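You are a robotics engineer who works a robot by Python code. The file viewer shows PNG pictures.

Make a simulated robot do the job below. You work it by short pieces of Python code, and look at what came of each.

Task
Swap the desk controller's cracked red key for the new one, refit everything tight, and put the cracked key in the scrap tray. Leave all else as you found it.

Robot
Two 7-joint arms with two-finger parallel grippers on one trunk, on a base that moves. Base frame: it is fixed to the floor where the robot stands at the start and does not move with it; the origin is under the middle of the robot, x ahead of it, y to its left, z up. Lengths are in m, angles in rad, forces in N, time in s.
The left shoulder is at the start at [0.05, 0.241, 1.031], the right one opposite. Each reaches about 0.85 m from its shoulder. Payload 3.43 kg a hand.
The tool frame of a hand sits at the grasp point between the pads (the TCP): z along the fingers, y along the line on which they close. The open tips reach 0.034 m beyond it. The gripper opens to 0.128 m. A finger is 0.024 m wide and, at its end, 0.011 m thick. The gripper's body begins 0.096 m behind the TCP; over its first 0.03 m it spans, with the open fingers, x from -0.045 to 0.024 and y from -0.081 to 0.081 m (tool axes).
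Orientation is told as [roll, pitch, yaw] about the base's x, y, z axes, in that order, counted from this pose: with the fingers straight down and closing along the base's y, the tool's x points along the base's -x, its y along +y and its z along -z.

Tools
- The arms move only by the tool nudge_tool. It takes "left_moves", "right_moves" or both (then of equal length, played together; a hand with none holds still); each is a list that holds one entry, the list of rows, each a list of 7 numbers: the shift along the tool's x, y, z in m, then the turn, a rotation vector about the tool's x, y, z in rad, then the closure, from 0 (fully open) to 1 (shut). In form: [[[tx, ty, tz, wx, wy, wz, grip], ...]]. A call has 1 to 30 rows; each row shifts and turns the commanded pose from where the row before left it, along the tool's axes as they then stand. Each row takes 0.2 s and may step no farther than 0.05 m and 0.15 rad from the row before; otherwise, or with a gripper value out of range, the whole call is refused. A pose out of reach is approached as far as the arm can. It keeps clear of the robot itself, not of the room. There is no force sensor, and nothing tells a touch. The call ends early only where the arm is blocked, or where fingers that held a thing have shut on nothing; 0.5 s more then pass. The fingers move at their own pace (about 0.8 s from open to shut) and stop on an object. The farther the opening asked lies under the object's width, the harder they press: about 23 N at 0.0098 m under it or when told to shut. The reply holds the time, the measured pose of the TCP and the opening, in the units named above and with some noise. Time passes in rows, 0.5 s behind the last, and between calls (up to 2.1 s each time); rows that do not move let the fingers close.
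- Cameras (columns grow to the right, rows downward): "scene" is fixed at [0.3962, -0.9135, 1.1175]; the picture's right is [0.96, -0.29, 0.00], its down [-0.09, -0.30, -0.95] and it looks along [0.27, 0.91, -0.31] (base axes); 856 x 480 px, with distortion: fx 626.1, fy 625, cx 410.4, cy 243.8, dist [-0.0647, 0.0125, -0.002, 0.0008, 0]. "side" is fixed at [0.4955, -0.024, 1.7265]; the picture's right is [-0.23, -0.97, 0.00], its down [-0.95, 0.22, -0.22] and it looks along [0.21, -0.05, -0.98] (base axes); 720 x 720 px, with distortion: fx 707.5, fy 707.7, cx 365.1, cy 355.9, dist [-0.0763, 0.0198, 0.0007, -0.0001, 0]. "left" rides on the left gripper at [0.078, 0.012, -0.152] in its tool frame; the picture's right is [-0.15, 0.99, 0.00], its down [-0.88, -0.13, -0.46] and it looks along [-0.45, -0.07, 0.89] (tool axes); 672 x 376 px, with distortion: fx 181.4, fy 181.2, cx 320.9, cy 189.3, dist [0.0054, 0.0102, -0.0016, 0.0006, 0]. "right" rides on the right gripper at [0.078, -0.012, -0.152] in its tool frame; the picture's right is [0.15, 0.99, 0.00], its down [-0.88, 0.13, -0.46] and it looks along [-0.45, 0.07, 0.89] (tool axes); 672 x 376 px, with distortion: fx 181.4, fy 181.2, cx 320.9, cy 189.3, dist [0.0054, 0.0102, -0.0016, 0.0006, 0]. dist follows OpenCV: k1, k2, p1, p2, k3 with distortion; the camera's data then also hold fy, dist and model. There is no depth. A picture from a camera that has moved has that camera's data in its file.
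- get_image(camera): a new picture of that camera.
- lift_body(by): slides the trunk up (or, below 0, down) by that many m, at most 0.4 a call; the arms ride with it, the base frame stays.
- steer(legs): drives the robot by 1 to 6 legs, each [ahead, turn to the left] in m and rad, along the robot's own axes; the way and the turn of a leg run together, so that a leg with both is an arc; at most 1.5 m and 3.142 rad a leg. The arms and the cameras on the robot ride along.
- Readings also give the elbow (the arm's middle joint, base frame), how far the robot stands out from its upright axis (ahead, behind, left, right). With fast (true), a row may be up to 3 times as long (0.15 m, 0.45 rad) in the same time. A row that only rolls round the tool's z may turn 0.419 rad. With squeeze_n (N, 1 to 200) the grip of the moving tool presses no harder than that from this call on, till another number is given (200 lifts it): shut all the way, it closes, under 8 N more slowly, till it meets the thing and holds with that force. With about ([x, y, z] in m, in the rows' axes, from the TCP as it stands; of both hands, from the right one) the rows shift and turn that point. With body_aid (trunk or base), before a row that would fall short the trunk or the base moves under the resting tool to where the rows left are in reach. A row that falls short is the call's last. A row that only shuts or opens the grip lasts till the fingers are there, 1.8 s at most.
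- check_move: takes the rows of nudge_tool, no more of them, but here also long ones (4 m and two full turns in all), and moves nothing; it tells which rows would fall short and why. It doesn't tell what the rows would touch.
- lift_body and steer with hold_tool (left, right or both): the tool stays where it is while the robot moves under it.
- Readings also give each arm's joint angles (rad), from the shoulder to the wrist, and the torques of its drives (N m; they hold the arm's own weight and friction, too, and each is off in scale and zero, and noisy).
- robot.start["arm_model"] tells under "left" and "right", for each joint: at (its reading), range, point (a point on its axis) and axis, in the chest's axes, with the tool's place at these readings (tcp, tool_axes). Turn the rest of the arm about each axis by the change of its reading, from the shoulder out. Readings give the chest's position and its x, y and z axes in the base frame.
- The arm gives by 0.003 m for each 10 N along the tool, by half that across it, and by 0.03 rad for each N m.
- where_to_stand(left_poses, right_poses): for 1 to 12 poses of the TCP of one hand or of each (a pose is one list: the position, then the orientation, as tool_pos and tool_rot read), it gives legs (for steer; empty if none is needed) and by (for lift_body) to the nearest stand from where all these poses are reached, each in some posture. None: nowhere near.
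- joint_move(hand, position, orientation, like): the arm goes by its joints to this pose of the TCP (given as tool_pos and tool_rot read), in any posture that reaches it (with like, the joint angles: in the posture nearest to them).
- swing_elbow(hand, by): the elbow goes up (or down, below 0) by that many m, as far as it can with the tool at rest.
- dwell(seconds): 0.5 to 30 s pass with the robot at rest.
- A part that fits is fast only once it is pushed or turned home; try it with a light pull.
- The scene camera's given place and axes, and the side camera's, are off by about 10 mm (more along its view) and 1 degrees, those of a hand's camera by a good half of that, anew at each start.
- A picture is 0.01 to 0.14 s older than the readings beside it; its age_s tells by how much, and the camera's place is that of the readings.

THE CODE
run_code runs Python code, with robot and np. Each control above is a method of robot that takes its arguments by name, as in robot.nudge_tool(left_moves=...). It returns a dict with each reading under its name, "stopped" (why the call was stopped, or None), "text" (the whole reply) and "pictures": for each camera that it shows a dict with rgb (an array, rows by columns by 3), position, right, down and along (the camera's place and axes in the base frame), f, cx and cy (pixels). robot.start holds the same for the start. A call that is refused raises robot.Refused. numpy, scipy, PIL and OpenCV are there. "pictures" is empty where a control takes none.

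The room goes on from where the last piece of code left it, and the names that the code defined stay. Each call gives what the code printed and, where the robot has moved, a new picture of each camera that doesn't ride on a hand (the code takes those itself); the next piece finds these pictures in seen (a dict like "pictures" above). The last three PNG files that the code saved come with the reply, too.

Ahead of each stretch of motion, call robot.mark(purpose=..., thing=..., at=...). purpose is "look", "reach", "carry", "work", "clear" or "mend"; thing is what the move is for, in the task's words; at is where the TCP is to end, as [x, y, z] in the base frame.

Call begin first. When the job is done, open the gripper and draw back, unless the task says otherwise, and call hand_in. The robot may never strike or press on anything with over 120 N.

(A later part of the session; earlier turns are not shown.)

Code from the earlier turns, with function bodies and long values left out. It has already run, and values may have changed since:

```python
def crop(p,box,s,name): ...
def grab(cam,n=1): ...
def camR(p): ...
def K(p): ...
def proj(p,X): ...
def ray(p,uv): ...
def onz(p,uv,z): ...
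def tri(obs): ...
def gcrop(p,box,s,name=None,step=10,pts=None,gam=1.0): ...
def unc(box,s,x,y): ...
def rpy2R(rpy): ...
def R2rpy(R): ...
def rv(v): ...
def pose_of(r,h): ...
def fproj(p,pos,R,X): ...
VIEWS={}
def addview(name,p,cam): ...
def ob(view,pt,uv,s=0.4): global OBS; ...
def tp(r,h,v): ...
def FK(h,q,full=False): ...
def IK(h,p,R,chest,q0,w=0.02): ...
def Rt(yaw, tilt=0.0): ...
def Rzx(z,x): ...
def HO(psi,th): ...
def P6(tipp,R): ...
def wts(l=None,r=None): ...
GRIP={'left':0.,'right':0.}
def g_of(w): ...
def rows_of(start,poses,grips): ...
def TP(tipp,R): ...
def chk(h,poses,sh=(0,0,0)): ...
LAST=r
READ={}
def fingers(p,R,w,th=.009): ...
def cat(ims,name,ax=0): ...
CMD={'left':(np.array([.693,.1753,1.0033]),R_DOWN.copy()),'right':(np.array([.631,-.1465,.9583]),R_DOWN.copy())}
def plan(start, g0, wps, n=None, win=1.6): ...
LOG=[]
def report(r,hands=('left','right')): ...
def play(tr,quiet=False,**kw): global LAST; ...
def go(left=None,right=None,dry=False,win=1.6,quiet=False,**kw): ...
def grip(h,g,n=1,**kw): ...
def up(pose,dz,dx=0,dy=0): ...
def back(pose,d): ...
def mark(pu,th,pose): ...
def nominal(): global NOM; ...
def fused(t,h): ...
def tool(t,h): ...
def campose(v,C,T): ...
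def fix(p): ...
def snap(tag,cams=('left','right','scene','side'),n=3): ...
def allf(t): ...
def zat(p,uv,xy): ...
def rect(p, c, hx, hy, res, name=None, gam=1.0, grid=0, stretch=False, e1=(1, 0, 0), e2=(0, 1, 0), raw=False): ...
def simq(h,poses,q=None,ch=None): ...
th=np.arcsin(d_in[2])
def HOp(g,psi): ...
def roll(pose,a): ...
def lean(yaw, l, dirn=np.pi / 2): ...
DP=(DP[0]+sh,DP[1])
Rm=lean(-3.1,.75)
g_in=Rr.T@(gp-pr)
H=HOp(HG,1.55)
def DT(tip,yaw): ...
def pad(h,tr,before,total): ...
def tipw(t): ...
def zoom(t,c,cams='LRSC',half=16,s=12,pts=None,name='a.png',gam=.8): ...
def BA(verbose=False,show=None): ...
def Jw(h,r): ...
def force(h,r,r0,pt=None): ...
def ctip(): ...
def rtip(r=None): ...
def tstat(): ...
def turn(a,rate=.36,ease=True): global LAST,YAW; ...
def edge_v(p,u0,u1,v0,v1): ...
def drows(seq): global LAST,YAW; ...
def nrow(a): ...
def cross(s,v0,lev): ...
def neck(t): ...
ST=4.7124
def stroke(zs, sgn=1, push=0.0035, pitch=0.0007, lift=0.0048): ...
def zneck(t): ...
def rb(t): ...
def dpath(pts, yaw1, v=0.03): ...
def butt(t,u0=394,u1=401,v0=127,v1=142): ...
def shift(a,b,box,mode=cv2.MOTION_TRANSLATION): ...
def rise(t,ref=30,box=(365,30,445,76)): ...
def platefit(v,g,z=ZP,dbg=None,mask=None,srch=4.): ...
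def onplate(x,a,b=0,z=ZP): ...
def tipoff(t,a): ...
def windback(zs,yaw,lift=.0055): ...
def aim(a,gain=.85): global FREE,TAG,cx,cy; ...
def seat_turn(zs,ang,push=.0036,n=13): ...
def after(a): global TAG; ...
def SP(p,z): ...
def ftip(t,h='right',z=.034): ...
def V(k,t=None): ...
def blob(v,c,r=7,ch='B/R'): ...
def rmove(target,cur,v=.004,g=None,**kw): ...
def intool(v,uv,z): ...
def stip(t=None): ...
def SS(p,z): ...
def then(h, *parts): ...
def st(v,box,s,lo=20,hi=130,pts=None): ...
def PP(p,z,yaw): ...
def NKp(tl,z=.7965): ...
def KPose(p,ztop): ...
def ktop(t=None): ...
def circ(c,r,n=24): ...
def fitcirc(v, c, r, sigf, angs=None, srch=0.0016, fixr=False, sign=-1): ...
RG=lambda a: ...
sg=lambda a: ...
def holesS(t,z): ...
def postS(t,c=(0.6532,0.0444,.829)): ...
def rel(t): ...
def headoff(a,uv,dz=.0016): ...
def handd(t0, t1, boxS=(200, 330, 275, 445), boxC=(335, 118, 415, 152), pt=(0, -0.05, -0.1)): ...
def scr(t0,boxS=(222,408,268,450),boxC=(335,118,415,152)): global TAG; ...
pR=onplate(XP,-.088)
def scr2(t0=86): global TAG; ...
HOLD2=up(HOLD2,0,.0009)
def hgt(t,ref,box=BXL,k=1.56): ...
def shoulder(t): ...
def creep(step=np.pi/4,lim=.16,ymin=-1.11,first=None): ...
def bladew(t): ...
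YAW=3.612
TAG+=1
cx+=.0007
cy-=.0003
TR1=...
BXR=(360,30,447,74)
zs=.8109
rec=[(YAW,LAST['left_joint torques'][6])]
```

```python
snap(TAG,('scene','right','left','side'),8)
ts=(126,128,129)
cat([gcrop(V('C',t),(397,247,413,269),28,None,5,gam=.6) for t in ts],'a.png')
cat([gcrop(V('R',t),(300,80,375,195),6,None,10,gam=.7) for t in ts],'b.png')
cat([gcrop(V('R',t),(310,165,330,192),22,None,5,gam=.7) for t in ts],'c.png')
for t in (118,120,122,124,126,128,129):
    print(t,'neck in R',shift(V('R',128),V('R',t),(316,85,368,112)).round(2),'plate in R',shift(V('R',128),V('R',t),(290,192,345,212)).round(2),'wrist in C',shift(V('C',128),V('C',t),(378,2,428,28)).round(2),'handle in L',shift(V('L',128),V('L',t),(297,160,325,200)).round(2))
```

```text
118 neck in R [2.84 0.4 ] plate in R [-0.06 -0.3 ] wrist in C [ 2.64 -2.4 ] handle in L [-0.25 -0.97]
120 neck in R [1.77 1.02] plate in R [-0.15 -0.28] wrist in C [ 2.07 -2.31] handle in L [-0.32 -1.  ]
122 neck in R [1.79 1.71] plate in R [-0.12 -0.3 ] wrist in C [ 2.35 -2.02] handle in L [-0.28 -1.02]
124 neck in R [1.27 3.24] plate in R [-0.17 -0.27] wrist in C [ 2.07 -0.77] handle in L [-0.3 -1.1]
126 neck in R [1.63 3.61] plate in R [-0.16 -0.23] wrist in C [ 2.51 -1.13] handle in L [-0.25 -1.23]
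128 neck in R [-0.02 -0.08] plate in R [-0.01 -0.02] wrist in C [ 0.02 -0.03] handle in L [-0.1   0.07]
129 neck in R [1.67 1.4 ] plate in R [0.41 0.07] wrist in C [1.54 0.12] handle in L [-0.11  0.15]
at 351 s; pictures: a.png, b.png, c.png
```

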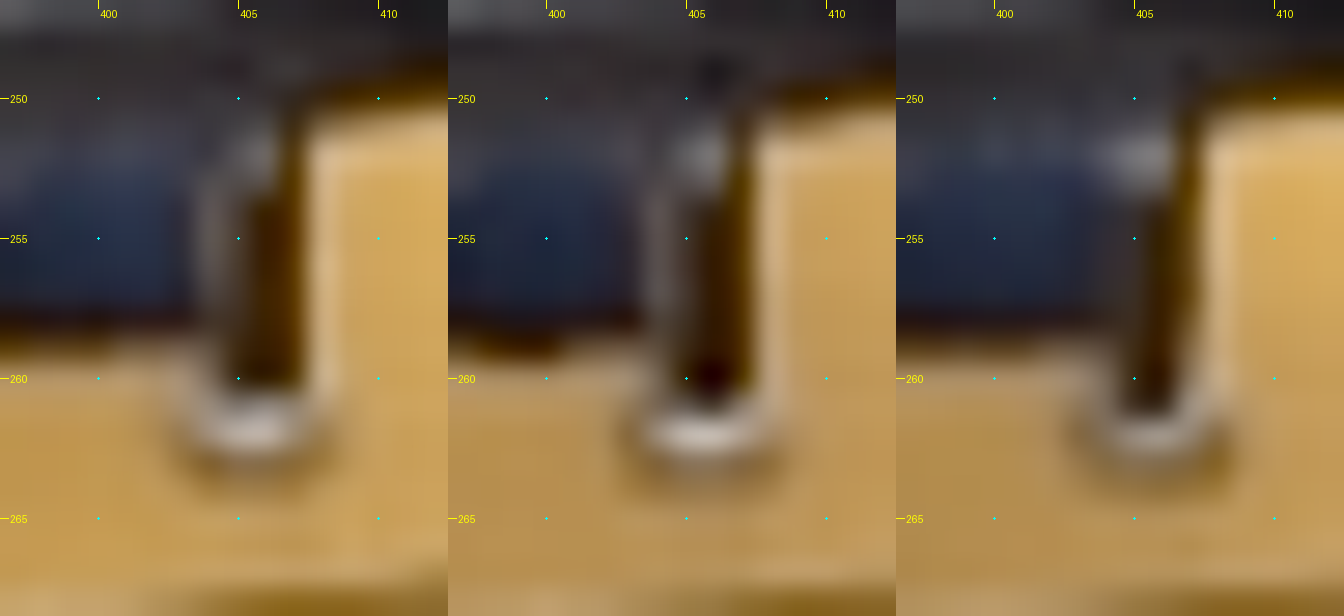

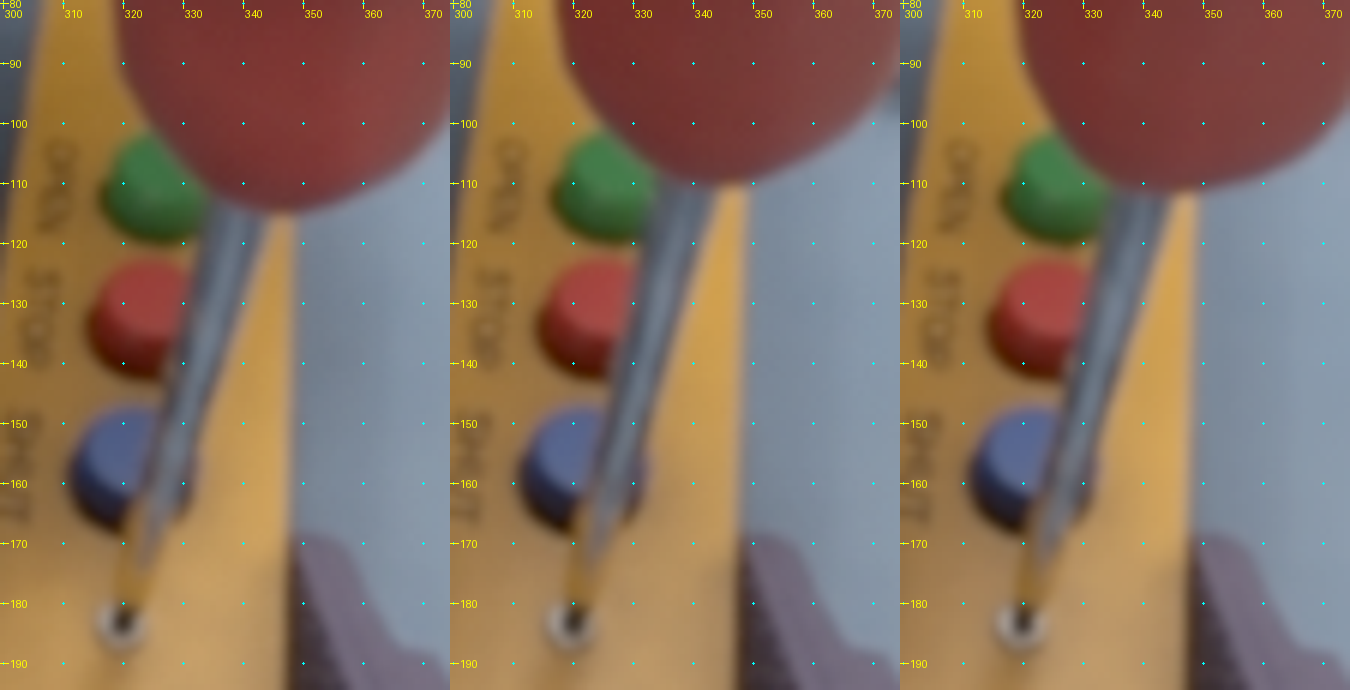

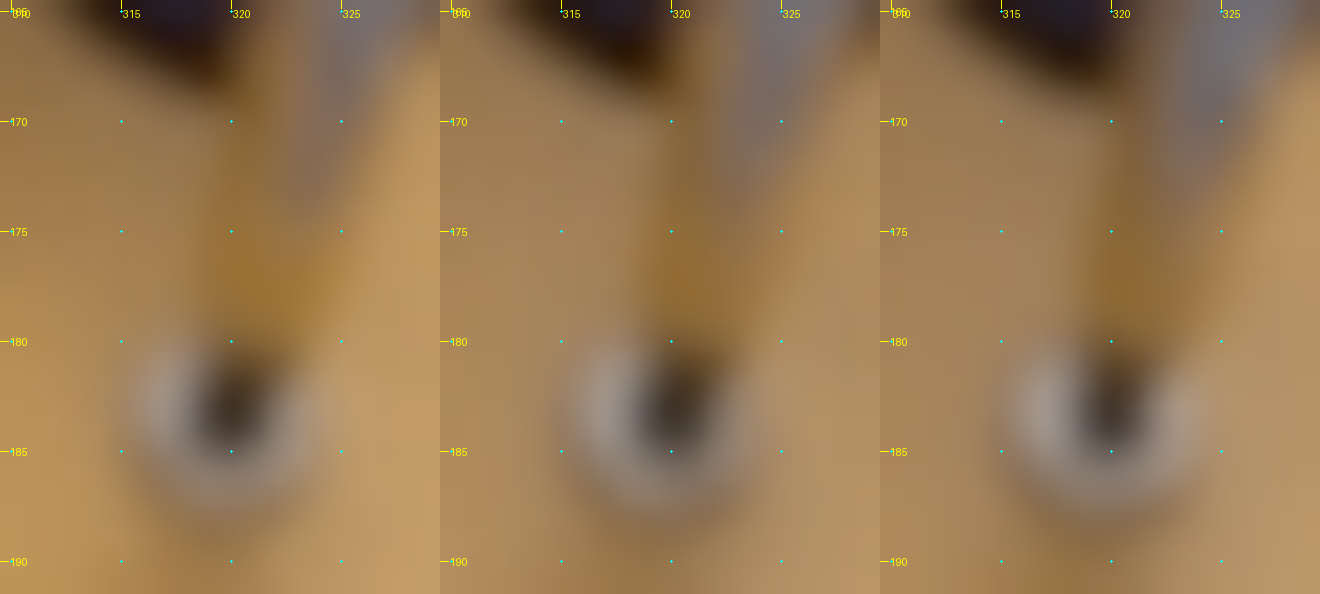

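```python
drows([(None,-.05,1)])
o=after(-.088);print('wrist in C',shift(V('C',128),V('C'),(378,2,428,28)).round(2))
```

```text
tip [ 0.6532 -0.0956  0.8113] cmd [ 0.65   -0.0958  0.8045] F [ 0.5  1.9 14.6] yaw 0.212 q7 -1.351 tau7 -0.14 open 0.0289 rot [ 0.007 -0.01   0.001]
  end 130 off [ 1.8  -0.44] z 0.811
wrist in C [1.22 0.08]
at 351 s; pictures: scene, side
```

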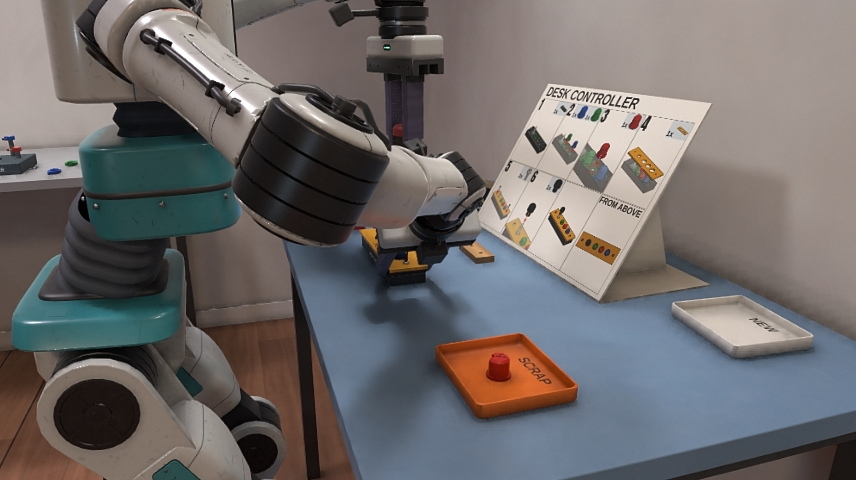

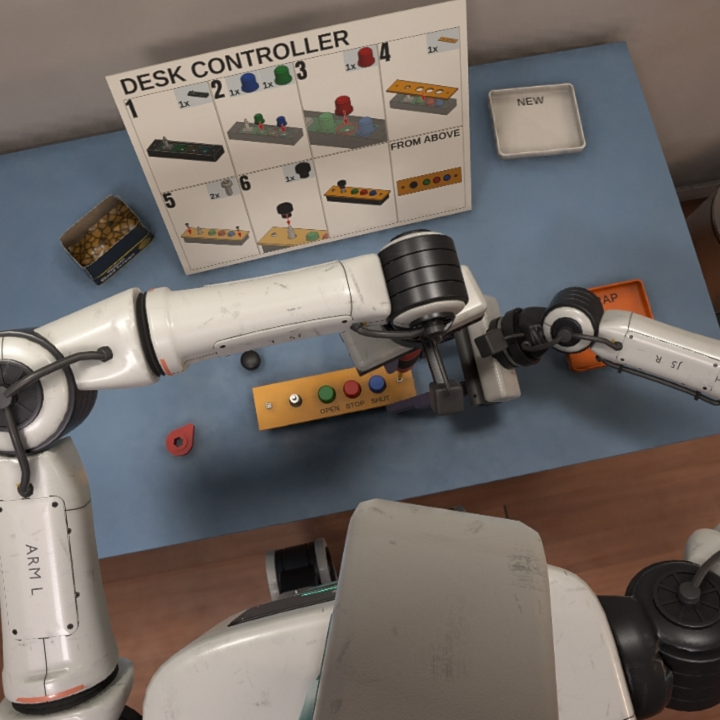

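```python
t0=TAG
for k in range(4):
    drows([(None,-.2,1)])
    o=after(-.088);print('   wrist in C',shift(V('C',128),V('C'),(378,2,428,28)).round(2),LAST['right_joint torques'])
    if LAST['left_joint torques'][6]<-.3: break
ts=range(t0,TAG+1)
cat([gcrop(V('C',t),(397,247,413,269),18,None,5,gam=.6) for t in ts],'a.png')
cat([gcrop(V('R',t),(310,170,330,192),14,None,5,gam=.7) for t in ts],'c.png')
```

```text
tip [ 0.6518 -0.097   0.8107] cmd [ 0.65   -0.0958  0.8045] F [ 1.   1.3 12.7] yaw 0.012 q7 -1.55 tau7 -0.18 open 0.0289 rot [ 0.006 -0.004  0.002]
  end 131 off [ 1.74 -0.47] z 0.8107
   wrist in C [2.56 0.09] [8.85, 3.55, 5.48, 2.8, 0.29, -0.25, 0.42]
tip [ 0.6513 -0.0983  0.8104] cmd [ 0.65   -0.0958  0.8045] F [ 0.5  1.3 11.2] yaw -0.188 q7 -1.74 tau7 -0.07 open 0.0289 rot [-0.002 -0.01   0.001]
  end 132 off [ 1.48 -0.49] z 0.8101
   wrist in C [1.66 0.08] [8.16, 3.14, 5.8, 2.79, 0.79, -0.19, 0.04]
tip [ 0.6507 -0.0967  0.81  ] cmd [ 0.65   -0.0958  0.8045] F [ 0.4  0.2 11. ] yaw -0.388 q7 -1.927 tau7 -0.21 open 0.0289 rot [-0.006 -0.009  0.009]
  end 133 off [ 1.42 -0.65] z 0.8102
   wrist in C [0.99 0.02] [8.26, 2.73, 5.37, 2.65, 0.46, -0.18, 0.27]
tip [ 0.6511 -0.0969  0.8098] cmd [ 0.65   -0.0958  0.8045] F [ 0.3  0.5 14.8] yaw -0.588 q7 -2.142 tau7 -0.2 open 0.0289 rot [-0.001  0.001  0.   ]
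  end 134 off [ 1.24 -0.59] z 0.8099
   wrist in C [2.54 0.06] [8.26, 3.07, 5.52, 2.67, 0.53, -0.22, 0.17]
at 354 s; pictures: scene, side, a.png, c.png
```

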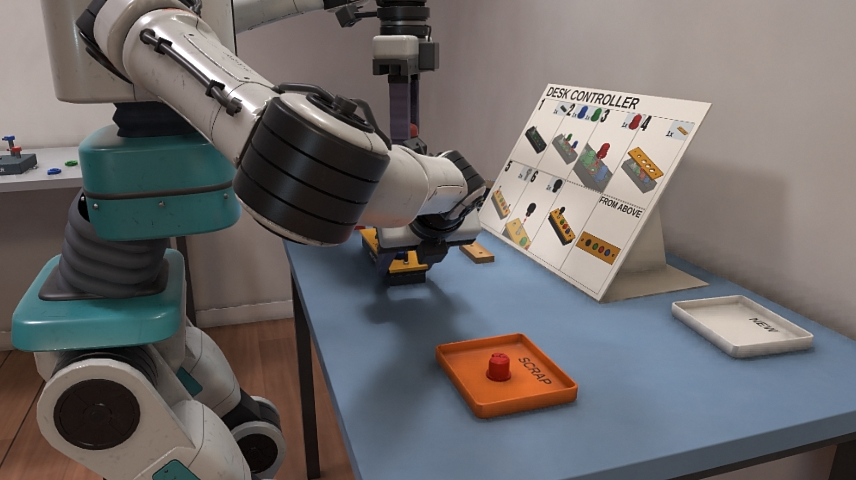

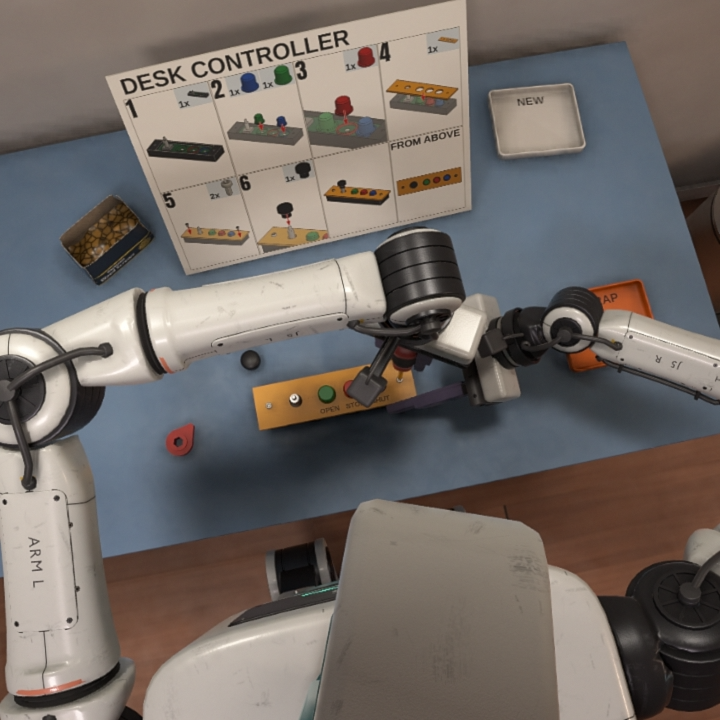

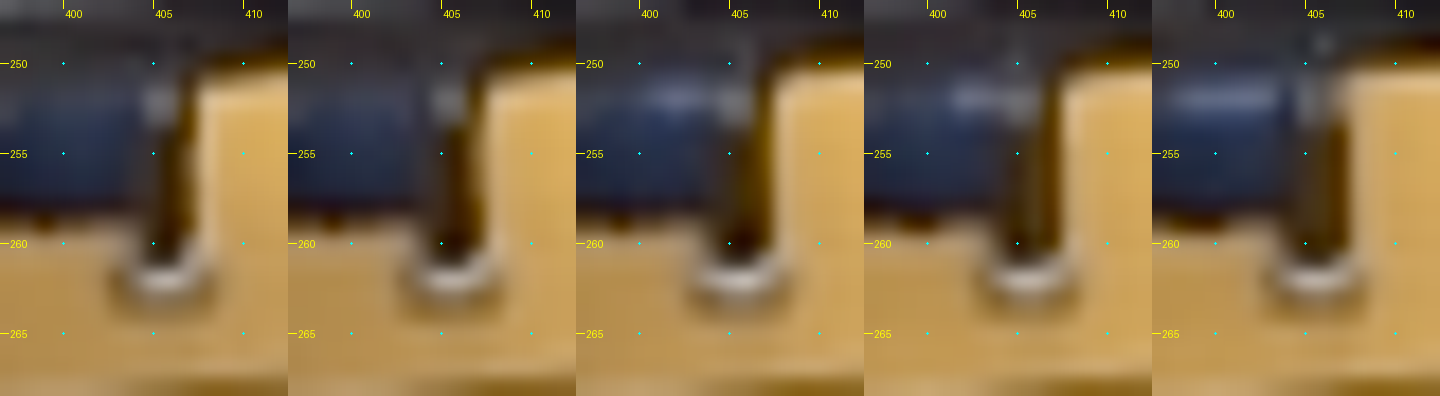

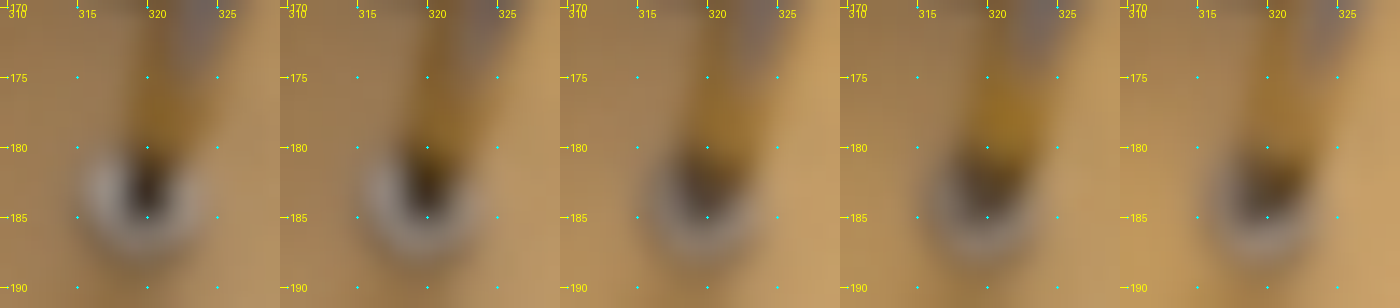

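```python
print([ (k,v) for k,v in LAST.items() if 'allow' in k])
t0=TAG
for a in (.3,.2,.15,.15):
    drows([(None,-a,1)])
    o=after(-.088);print('   wrist in C',shift(V('C',128),V('C'),(378,2,428,28)).round(2),LAST['right_joint torques'])
    if LAST['left_joint torques'][6]<-.32: break
ts=range(t0,TAG+1)
cat([gcrop(V('C',t),(397,247,413,269),18,None,5,gam=.6) for t in ts],'a.png')
cat([gcrop(V('R',t),(310,170,330,192),14,None,5,gam=.7) for t in ts],'c.png')
```

```text
[("left joints allow a turn about the tool's z of", [0.873, -5.061])]
tip [ 0.6513 -0.0965  0.8106] cmd [ 0.65   -0.0958  0.8045] F [ 0.2  0.3 14. ] yaw -0.888 q7 -2.428 tau7 -0.57 open 0.0289 rot [-0.007 -0.002  0.011]
  end 135 off [ 0.95 -0.82] z 0.8104
   wrist in C [ 2.65 -0.05] [7.76, 2.74, 5.55, 3.08, 0.35, -0.52, 0.24]
at 354 s; pictures: scene, side, a.png, c.png
```

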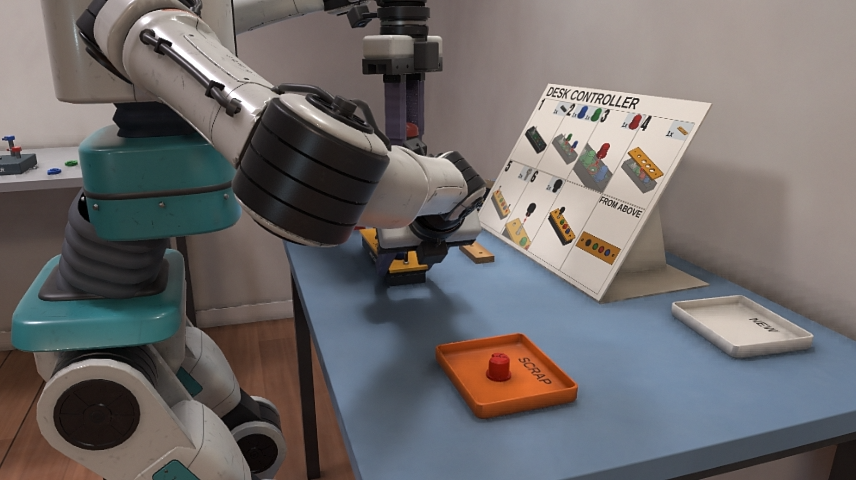

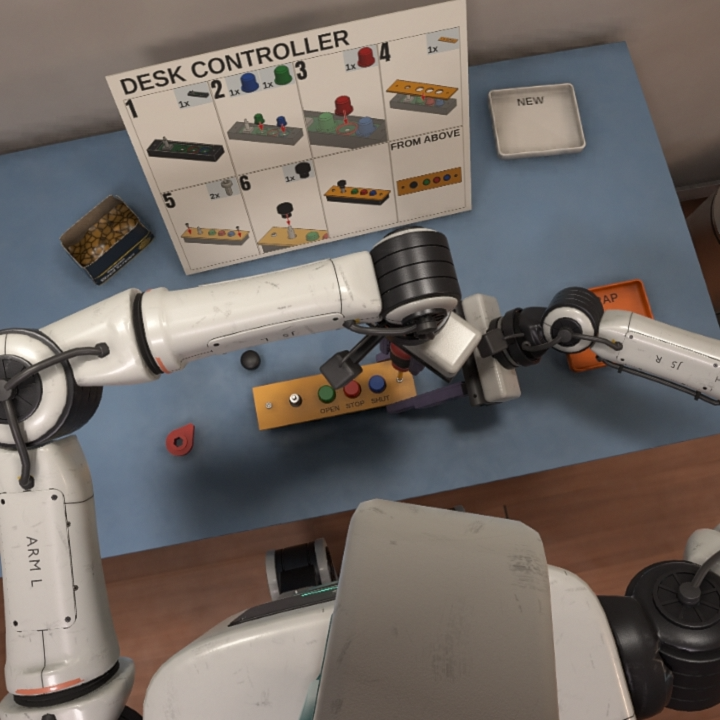

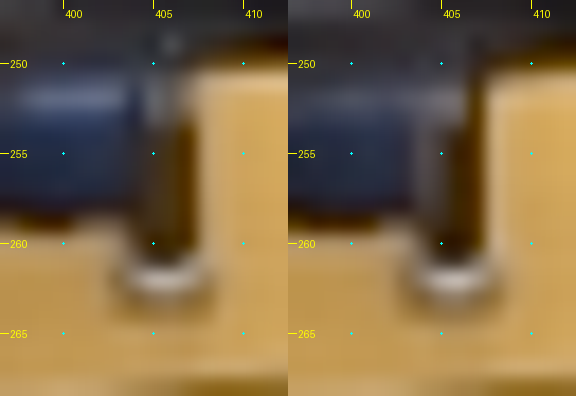

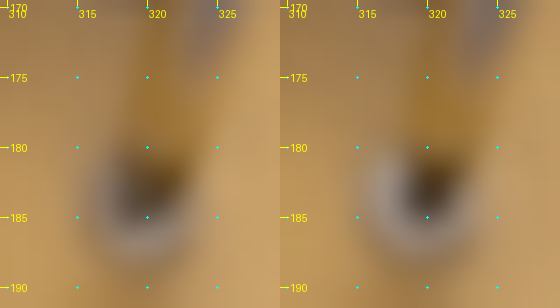

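```python
mark('clear','right screw',DT((cx,cy,.82),YAW))
drows([((cx+.0005,cy-.0003,.8075),.04,1),((cx+.0007,cy-.0003,.812),0,1),((cx+.0007,cy-.0003,.819),0,1)])
TAG+=1;snap(TAG,('scene','right','left'),4)
cat([gcrop(V('C',t),(395,250,415,275),24,None,5) for t in (16,TAG)],'a.png')
cat([gcrop(V('R',t),(200,40,460,290),2.6,None,0) for t in (10,11)],'b.png')
cat([gcrop(V('L',t),(240,110,400,260),3,None,0) for t in (10,11,TAG)],'c.png')
print('handle now vs at handover',shift(V('L',11),V('L'),(297,180,325,215)).round(2),shift(V('L',12),V('L'),(297,160,325,200)).round(2))
wl=dpath([(cx+.003,cy+.003,.843),(.675,-.06,.853),(.72,.012,.845),(.7435,.0461,.8249)],-.017,.024)
H3=up(H,0,.0005,0)
wr=[(back(HOLD2,.03),None,.012),((np.array([.69,-.105,.95]),Rt(-1.595,1.05)),g_of(.066),.028),(back(H3,.085),g_of(.062),.028),(back(H3,.055),None,.015)]
tr=go(wl,wr,dry=True);print(plan(CMD['left'],1,wl),plan(CMD['right'],1,wr))
print(back(H3,.055)[0]+H3[1][:,2]*.034)
```

```text
tip [ 0.6512 -0.0948  0.8175] cmd [ 0.6507 -0.0961  0.819 ] F [ 0.9 -0.1 -6.6] yaw -0.848 q7 -2.407 tau7 0.01 open 0.0289 rot [-0.001 -0.001 -0.005]
handle now vs at handover [ 0.3  -0.83] [ 0.16 -0.99]
15 rows: every row is in reach
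10 15
[0.7447 0.0053 1.004 ]
at 355 s; pictures: scene, side, a.png, b.png, c.png
```

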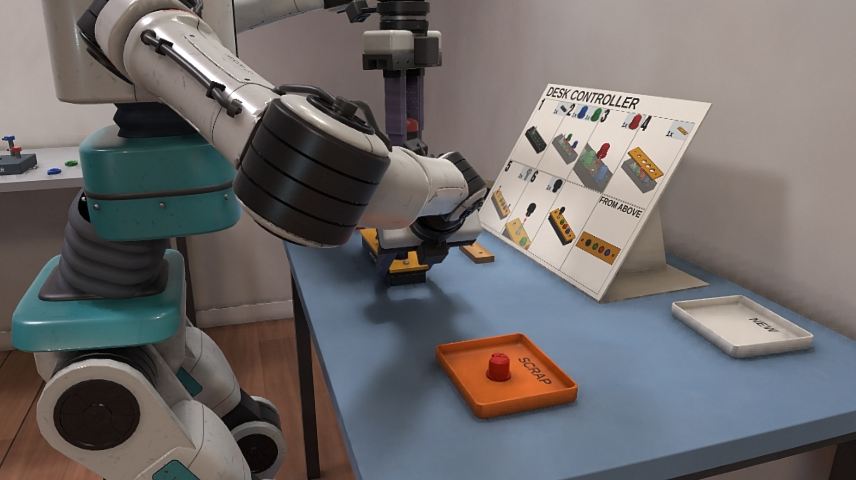

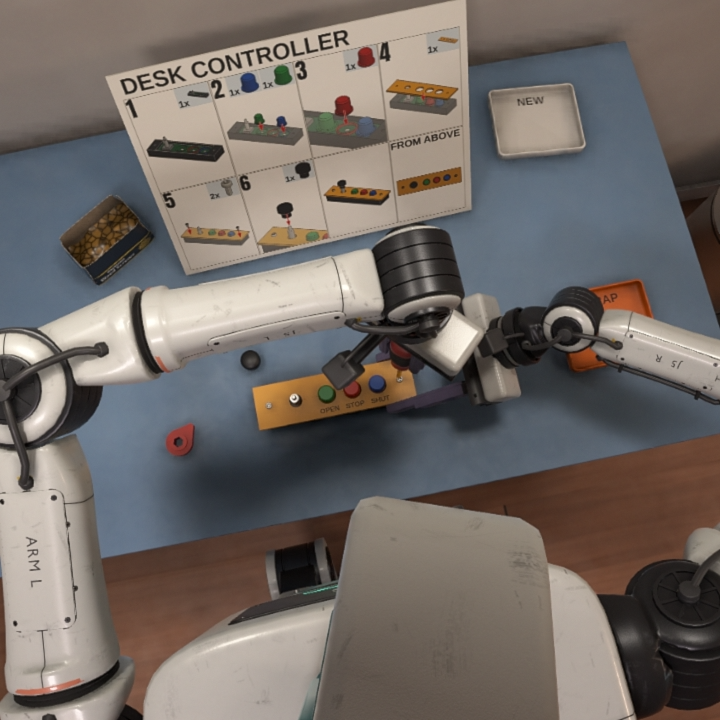

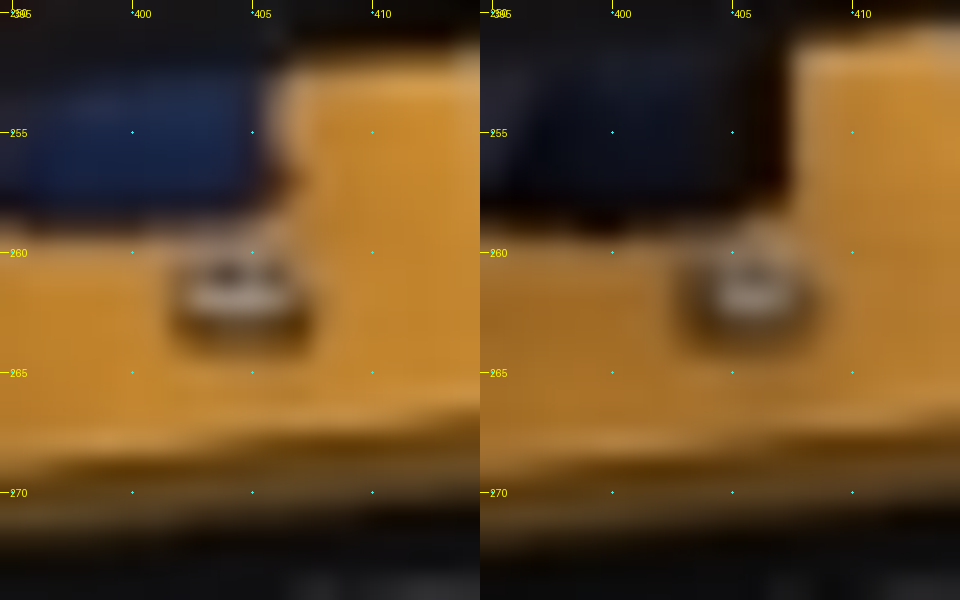

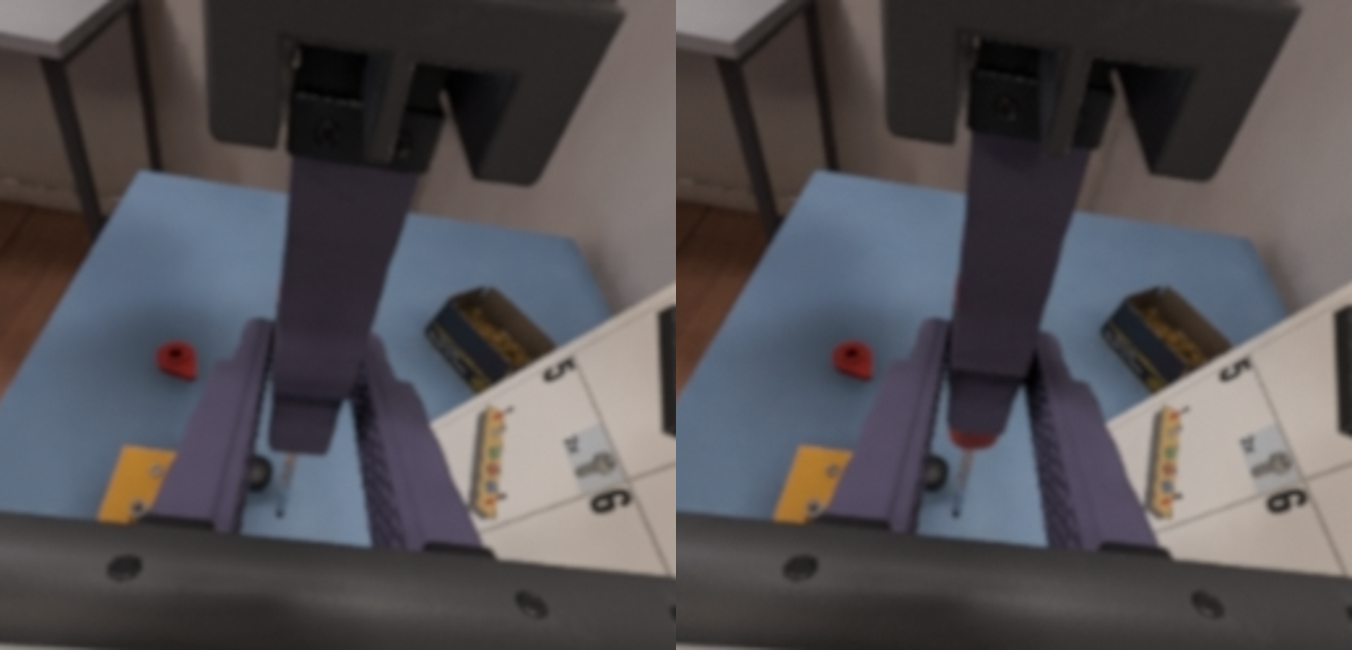

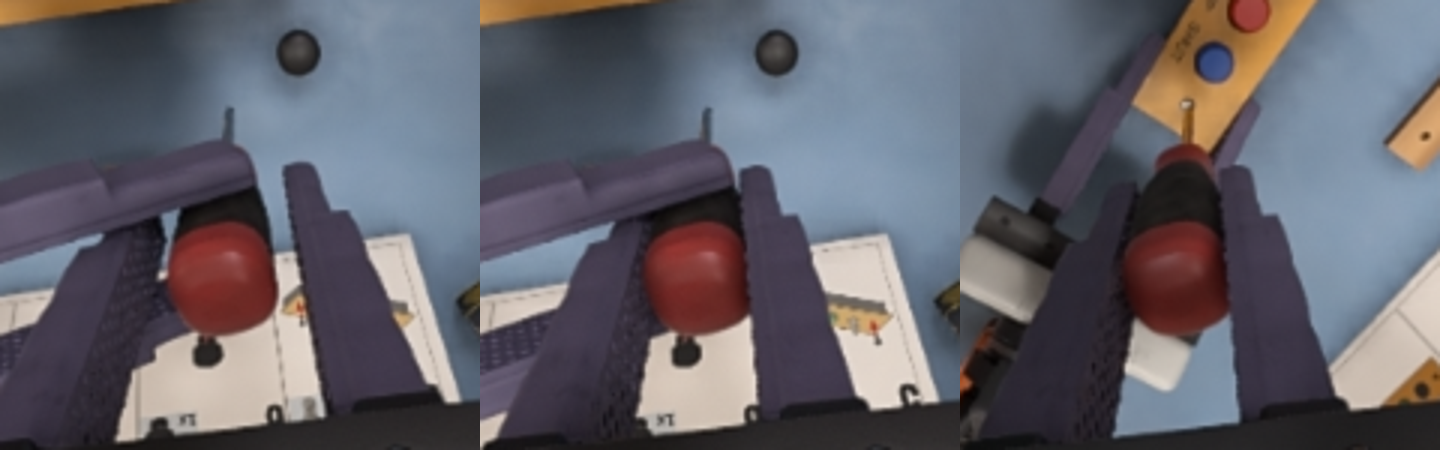

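```python
mark('clear','desk controller',back(HOLD2,.03))
play(then('right',('grip',g_of(.074),1)),quiet=True)
wr=[(back(HOLD2,.03),None,.012),((np.array([.69,-.105,.95]),Rt(-1.595,1.05)),g_of(.066),.028),(back(H3,.085),g_of(.058),.028),(back(H3,.05),None,.018),(H3,g_of(.052),.011)]
nl=plan(CMD['left'],1,wl)+1;nr=plan(CMD['right'],GRIP['right'],wr)
tr={'left':pad('left',plan(CMD['left'],1,wl,nl),0,nr+2),'right':pad('right',plan(CMD['right'],GRIP['right'],wr,nr),2,nr+2)}
mark('reach','screwdriver (pass it to the right hand)',H3)
play(tr);YAW=-.017
TAG+=1;snap(TAG,('scene','right','left','side'),3)
def relLR(t):
    pl,Rl=tool(t,'left');pr,Rr=tool(t,'right');return ((pl-pr)*1e3).round(1)
print(relLR(11),relLR(TAG))
cat([gcrop(V('R',t),(200,40,460,290),2.6,None,0) for t in (11,TAG)],'b.png')
cat([gcrop(V('L',t),(240,110,400,260),4,None,0) for t in (11,TAG)],'c.png')
print('left hand in R',shift(V('R',11),V('R'),(298,60,385,150)).round(2))
```

```text
t 361.0 stopped: None chest z 1.142
  left [0.7431 0.0465 1.0014] err mm [-1.2 -0.5 -0.6] rot [ 0.003 -0.003 -0.003] open 0.0289 
     q [1.855, 0.333, -1.641, 1.576, -1.304, 1.599, -1.923] tau [20.77, 0.53, 8.03, -1.11, 0.03, 0.08, 0.04]
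  right [0.7444 0.023  0.996 ] err mm [-0.7 -1.5  0.5] rot [-0.001 -0.001 -0.002] open 0.0537 
     q [1.147, 0.724, -1.189, 1.817, -1.126, 0.78, -0.805] tau [12.25, 0.49, 6.6, 0.84, 0.22, -0.66, 0.28]
[-0.9 22.8  6.5] [-1.1 23.5  5.3]
left hand in R [-0.42  2.04]
at 361 s; pictures: scene, side, b.png, c.png
```

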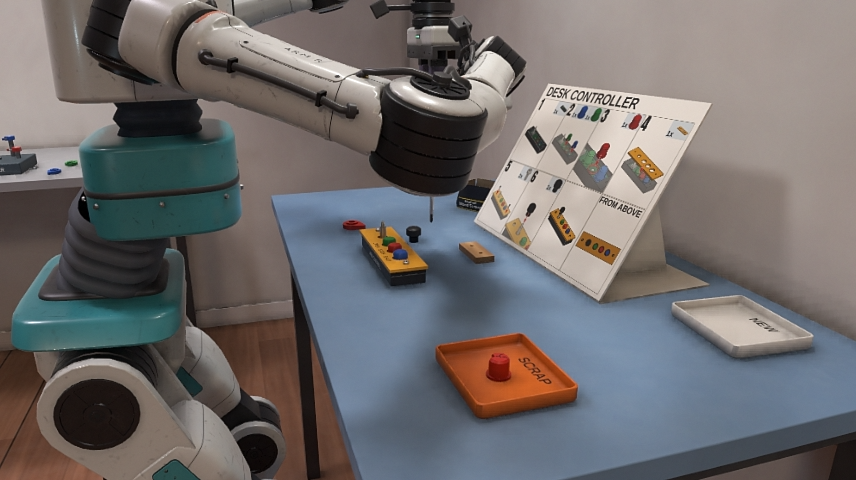

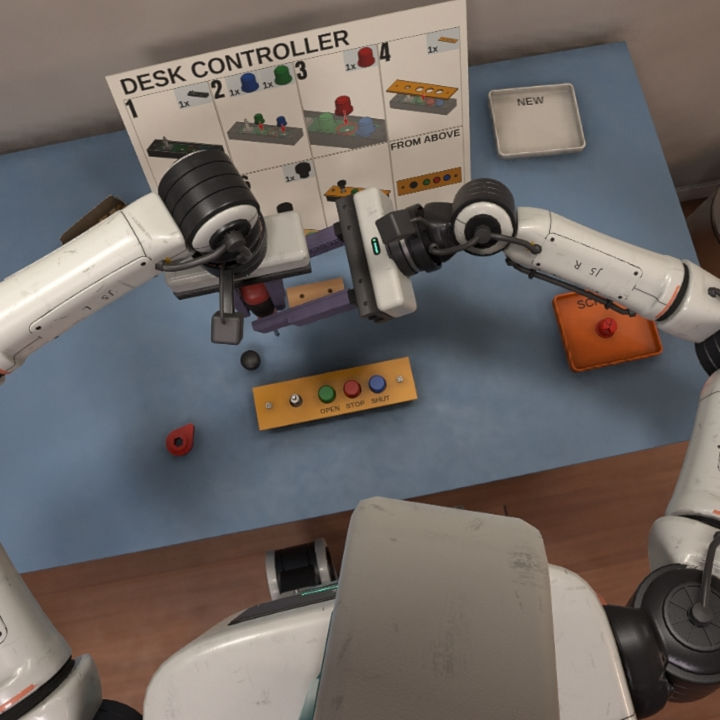

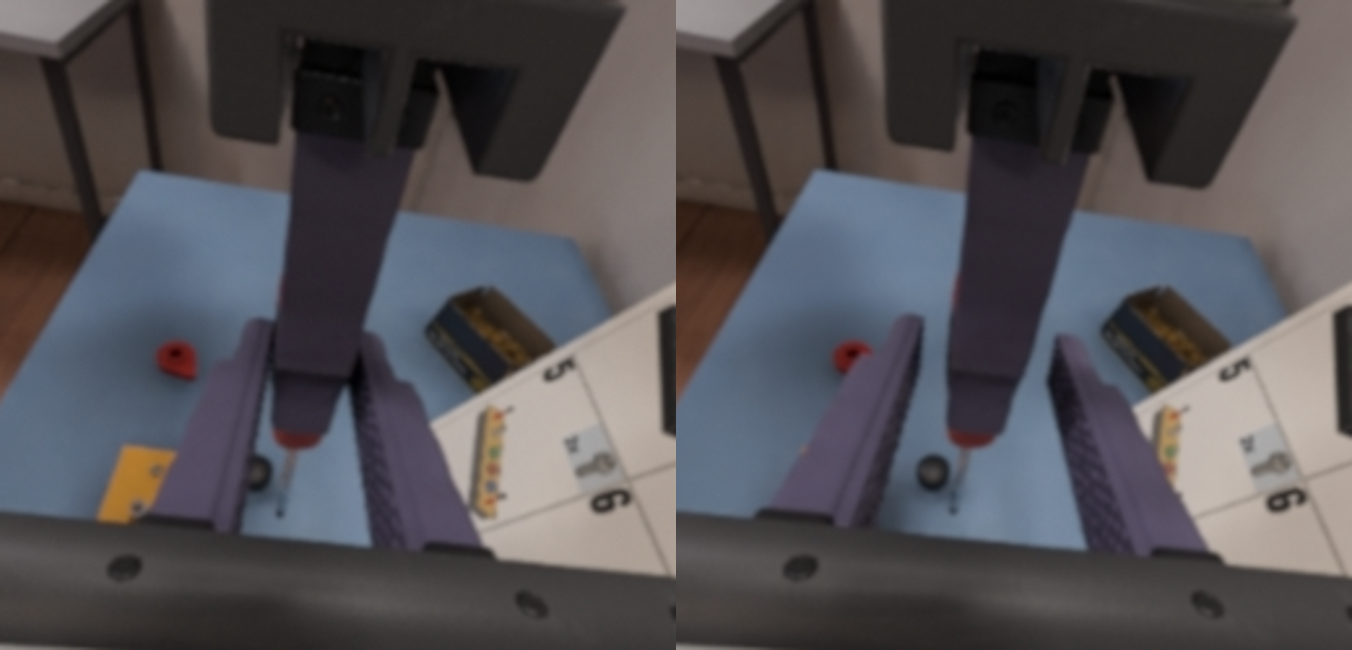

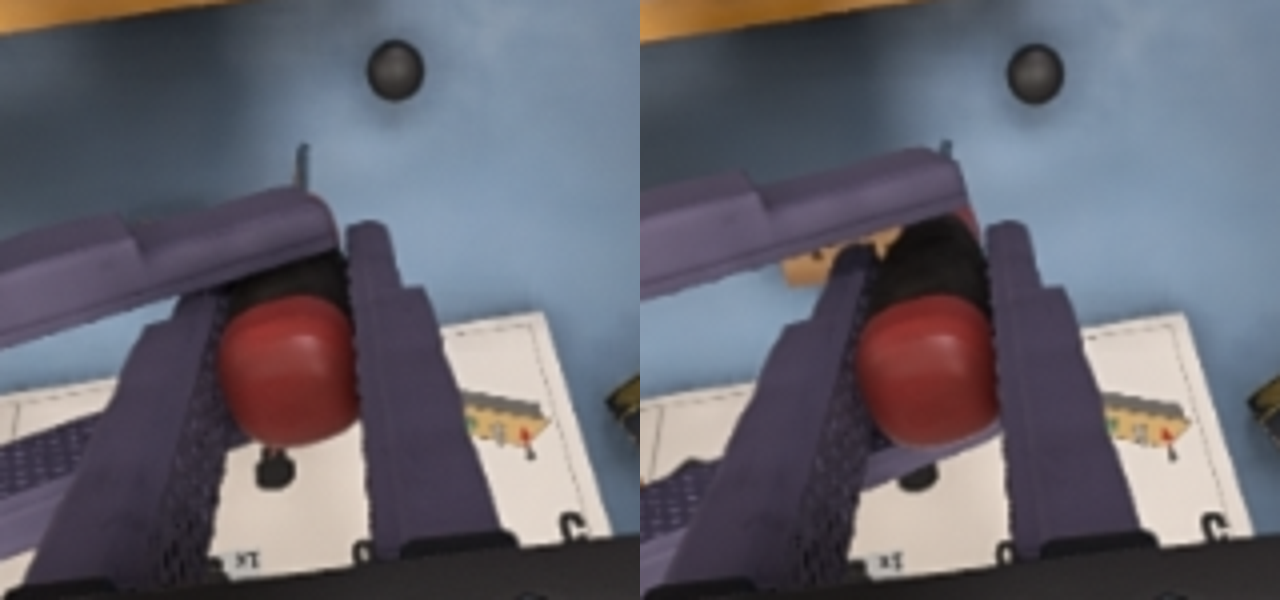

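```python
grip('right',1)
assert .031<LAST['right_opening']<.0345
mark('clear','screwdriver (left hand lets go)',up(CMD['left'],.06))
grip('left',g_of(.046))
TAG+=1;snap(TAG,('scene','right','left'),3)
cat([gcrop(V('R',t),(200,40,460,290),2.6,None,0) for t in (10,TAG)],'b.png')
cat([gcrop(V('L',t),(240,110,400,260),4,None,0) for t in (10,TAG)],'c.png')
# plan the way back
L0=CMD['left'];LW=(np.array([.68,.19,1.07]),Rt(0))
MID=(np.array([.79,.085,.975])-Rm@g_in,Rm)
wr=[(MID,None,.025),(up(DP,.045),None,.025),(up(DP,.008),None,.012)]
nr=plan(CMD['right'],1,wr);PR=plan(CMD['right'],1,wr,nr)
pr,Rr=tool(11,'right');TIPR=Rr.T@(tipw(11)-pr);print(TIPR,nr)
for p,R in PR[0]: print('tcp',p.round(3),'tip',(p+R@TIPR).round(3),'cam',(p+R@[.078,-.012,-.152]).round(3),'wrist',(p-R[:,2]*.27).round(3),'body ends',(p+R@[0,.081,-.11]).round(3),(p+R@[0,-.081,-.11]).round(3))
```

```text
t 361.7 stopped: None chest z 1.142
  right [0.7441 0.0231 0.9958] err mm [-1.  -1.4  0.3] rot [0.001 0.001 0.001] open 0.0327 
     q [1.147, 0.723, -1.189, 1.817, -1.124, 0.782, -0.805] tau [12.64, 0.44, 6.79, 0.54, 0.19, -0.71, 0.25]
t 362.5 stopped: None chest z 1.142
  left [0.7433 0.0465 1.0012] err mm [-1.  -0.5 -0.8] rot [ 0.002 -0.002 -0.003] open 0.0459 
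     q [1.855, 0.335, -1.639, 1.578, -1.304, 1.597, -1.923] tau [20.31, 0.63, 7.84, -1.22, 0.06, -0.03, -0.04]
[-0.1473 -0.0016  0.0889] 29
tcp [0.746 0.026 0.995] tip [0.74  0.046 0.825] cam [ 0.734 -0.08   1.129] wrist [ 0.739 -0.22   1.107] body ends [ 0.824 -0.078  1.038] [ 0.663 -0.071  1.043]
tcp [0.75  0.029 0.995] tip [0.729 0.047 0.825] cam [ 0.743 -0.073  1.132] wrist [ 0.737 -0.214  1.113] body ends [ 0.825 -0.079  1.033] [ 0.665 -0.061  1.053]
tcp [0.754 0.033 0.995] tip [0.716 0.048 0.828] cam [ 0.754 -0.066  1.135] wrist [ 0.736 -0.206  1.12 ] body ends [ 0.824 -0.079  1.028] [ 0.669 -0.05   1.064]
tcp [0.757 0.036 0.995] tip [0.704 0.051 0.832] cam [ 0.766 -0.059  1.137] wrist [ 0.737 -0.197  1.128] body ends [ 0.823 -0.08   1.024] [ 0.675 -0.038  1.074]
tcp [0.761 0.04  0.994] tip [0.692 0.055 0.838] cam [ 0.778 -0.052  1.137] wrist [ 0.738 -0.188  1.136] body ends [ 0.821 -0.08   1.02 ] [ 0.683 -0.026  1.084]
tcp [0.765 0.044 0.994] tip [0.681 0.06  0.845] cam [ 0.79  -0.046  1.137] wrist [ 0.741 -0.179  1.144] body ends [ 0.818 -0.08   1.017] [ 0.692 -0.014  1.094]
tcp [0.769 0.048 0.994] tip [0.671 0.067 0.854] cam [ 0.803 -0.041  1.136] wrist [ 0.745 -0.169  1.152] body ends [ 0.815 -0.079  1.014] [ 0.703 -0.002  1.102]
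tcp [0.773 0.052 0.993] tip [0.662 0.075 0.864] cam [ 0.815 -0.036  1.134] wrist [ 0.75 -0.16  1.16] body ends [ 0.812 -0.078  1.013] [0.715 0.009 1.11 ]
tcp [0.777 0.055 0.993] tip [0.655 0.084 0.875] cam [ 0.827 -0.032  1.131] wrist [ 0.757 -0.15   1.167] body ends [ 0.808 -0.076  1.012] [0.729 0.02  1.116]
tcp [0.781 0.059 0.993] tip [0.649 0.094 0.888] cam [ 0.839 -0.029  1.128] wrist [ 0.764 -0.14   1.174] body ends [ 0.805 -0.074  1.012] [0.744 0.03  1.121]
tcp [0.785 0.063 0.992] tip [0.646 0.106 0.9  ] cam [ 0.851 -0.026  1.123] wrist [ 0.773 -0.131  1.18 ] body ends [ 0.801 -0.071  1.013] [0.759 0.039 1.125]
tcp [0.789 0.067 0.992] tip [0.644 0.118 0.914] cam [ 0.861 -0.024  1.118] wrist [ 0.783 -0.121  1.186] body ends [ 0.797 -0.068  1.015] [0.776 0.048 1.127]
tcp [0.792 0.071 0.988] tip [0.646 0.133 0.922] cam [ 0.868 -0.023  1.109] wrist [ 0.789 -0.111  1.187] body ends [ 0.791 -0.063  1.014] [0.79  0.056 1.124]
tcp [0.795 0.076 0.979] tip [0.651 0.152 0.921] cam [ 0.869 -0.023  1.097] wrist [ 0.787 -0.101  1.183] body ends [ 0.782 -0.056  1.009] [0.801 0.065 1.115]
tcp [0.797 0.081 0.968] tip [0.659 0.171 0.918] cam [ 0.869 -0.022  1.084] wrist [ 0.785 -0.089  1.178] body ends [ 0.772 -0.048  1.003] [0.812 0.073 1.104]
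tcp [0.8   0.087 0.958] tip [0.669 0.19  0.914] cam [ 0.867 -0.022  1.072] wrist [ 0.784 -0.076  1.173] body ends [ 0.764 -0.039  0.998] [0.823 0.079 1.092]
tcp [0.802 0.092 0.948] tip [0.681 0.207 0.91 ] cam [ 0.866 -0.02   1.06 ] wrist [ 0.784 -0.063  1.168] body ends [ 0.756 -0.028  0.994] [0.834 0.085 1.08 ]
tcp [0.805 0.097 0.937] tip [0.694 0.225 0.904] cam [ 0.863 -0.019  1.049] wrist [ 0.785 -0.05   1.163] body ends [ 0.749 -0.015  0.99 ] [0.845 0.09  1.068]
tcp [0.808 0.103 0.927] tip [0.709 0.24  0.897] cam [ 0.861 -0.017  1.038] wrist [ 0.787 -0.036  1.158] body ends [ 0.744 -0.002  0.987] [0.855 0.094 1.055]
tcp [0.81  0.108 0.917] tip [0.725 0.255 0.889] cam [ 0.858 -0.014  1.027] wrist [ 0.791 -0.022  1.152] body ends [0.74  0.012 0.984] [0.865 0.097 1.041]
tcp [0.813 0.113 0.906] tip [0.742 0.268 0.88 ] cam [ 0.854 -0.011  1.017] wrist [ 0.796 -0.009  1.146] body ends [0.737 0.027 0.981] [0.875 0.099 1.027]
tcp [0.815 0.118 0.896] tip [0.76  0.279 0.87 ] cam [ 0.851 -0.007  1.007] wrist [0.802 0.004 1.14 ] body ends [0.736 0.043 0.978] [0.884 0.101 1.013]
tcp [0.818 0.124 0.885] tip [0.779 0.289 0.858] cam [ 0.848 -0.002  0.998] wrist [0.81  0.017 1.134] body ends [0.737 0.06  0.975] [0.892 0.101 0.998]
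tcp [0.82  0.129 0.875] tip [0.798 0.297 0.846] cam [0.844 0.004 0.989] wrist [0.818 0.03  1.126] body ends [0.74  0.076 0.972] [0.899 0.101 0.983]
tcp [0.822 0.133 0.864] tip [0.812 0.302 0.832] cam [0.842 0.008 0.98 ] wrist [0.825 0.039 1.118] body ends [0.743 0.089 0.966] [0.904 0.101 0.969]
tcp [0.823 0.134 0.853] tip [0.817 0.303 0.82 ] cam [0.841 0.01  0.969] wrist [0.827 0.042 1.107] body ends [0.744 0.093 0.956] [0.906 0.101 0.956]
tcp [0.823 0.134 0.841] tip [0.817 0.303 0.808] cam [0.841 0.01  0.958] wrist [0.827 0.042 1.095] body ends [0.744 0.093 0.945] [0.906 0.101 0.945]
tcp [0.823 0.134 0.831] tip [0.817 0.303 0.798] cam [0.841 0.01  0.947] wrist [0.827 0.042 1.085] body ends [0.744 0.093 0.935] [0.906 0.101 0.935]
tcp [0.823 0.134 0.828] tip [0.817 0.303 0.795] cam [0.841 0.01  0.944] wrist [0.827 0.042 1.081] body ends [0.744 0.093 0.931] [0.906 0.101 0.931]
at 363 s; pictures: scene, side, b.png, c.png
```

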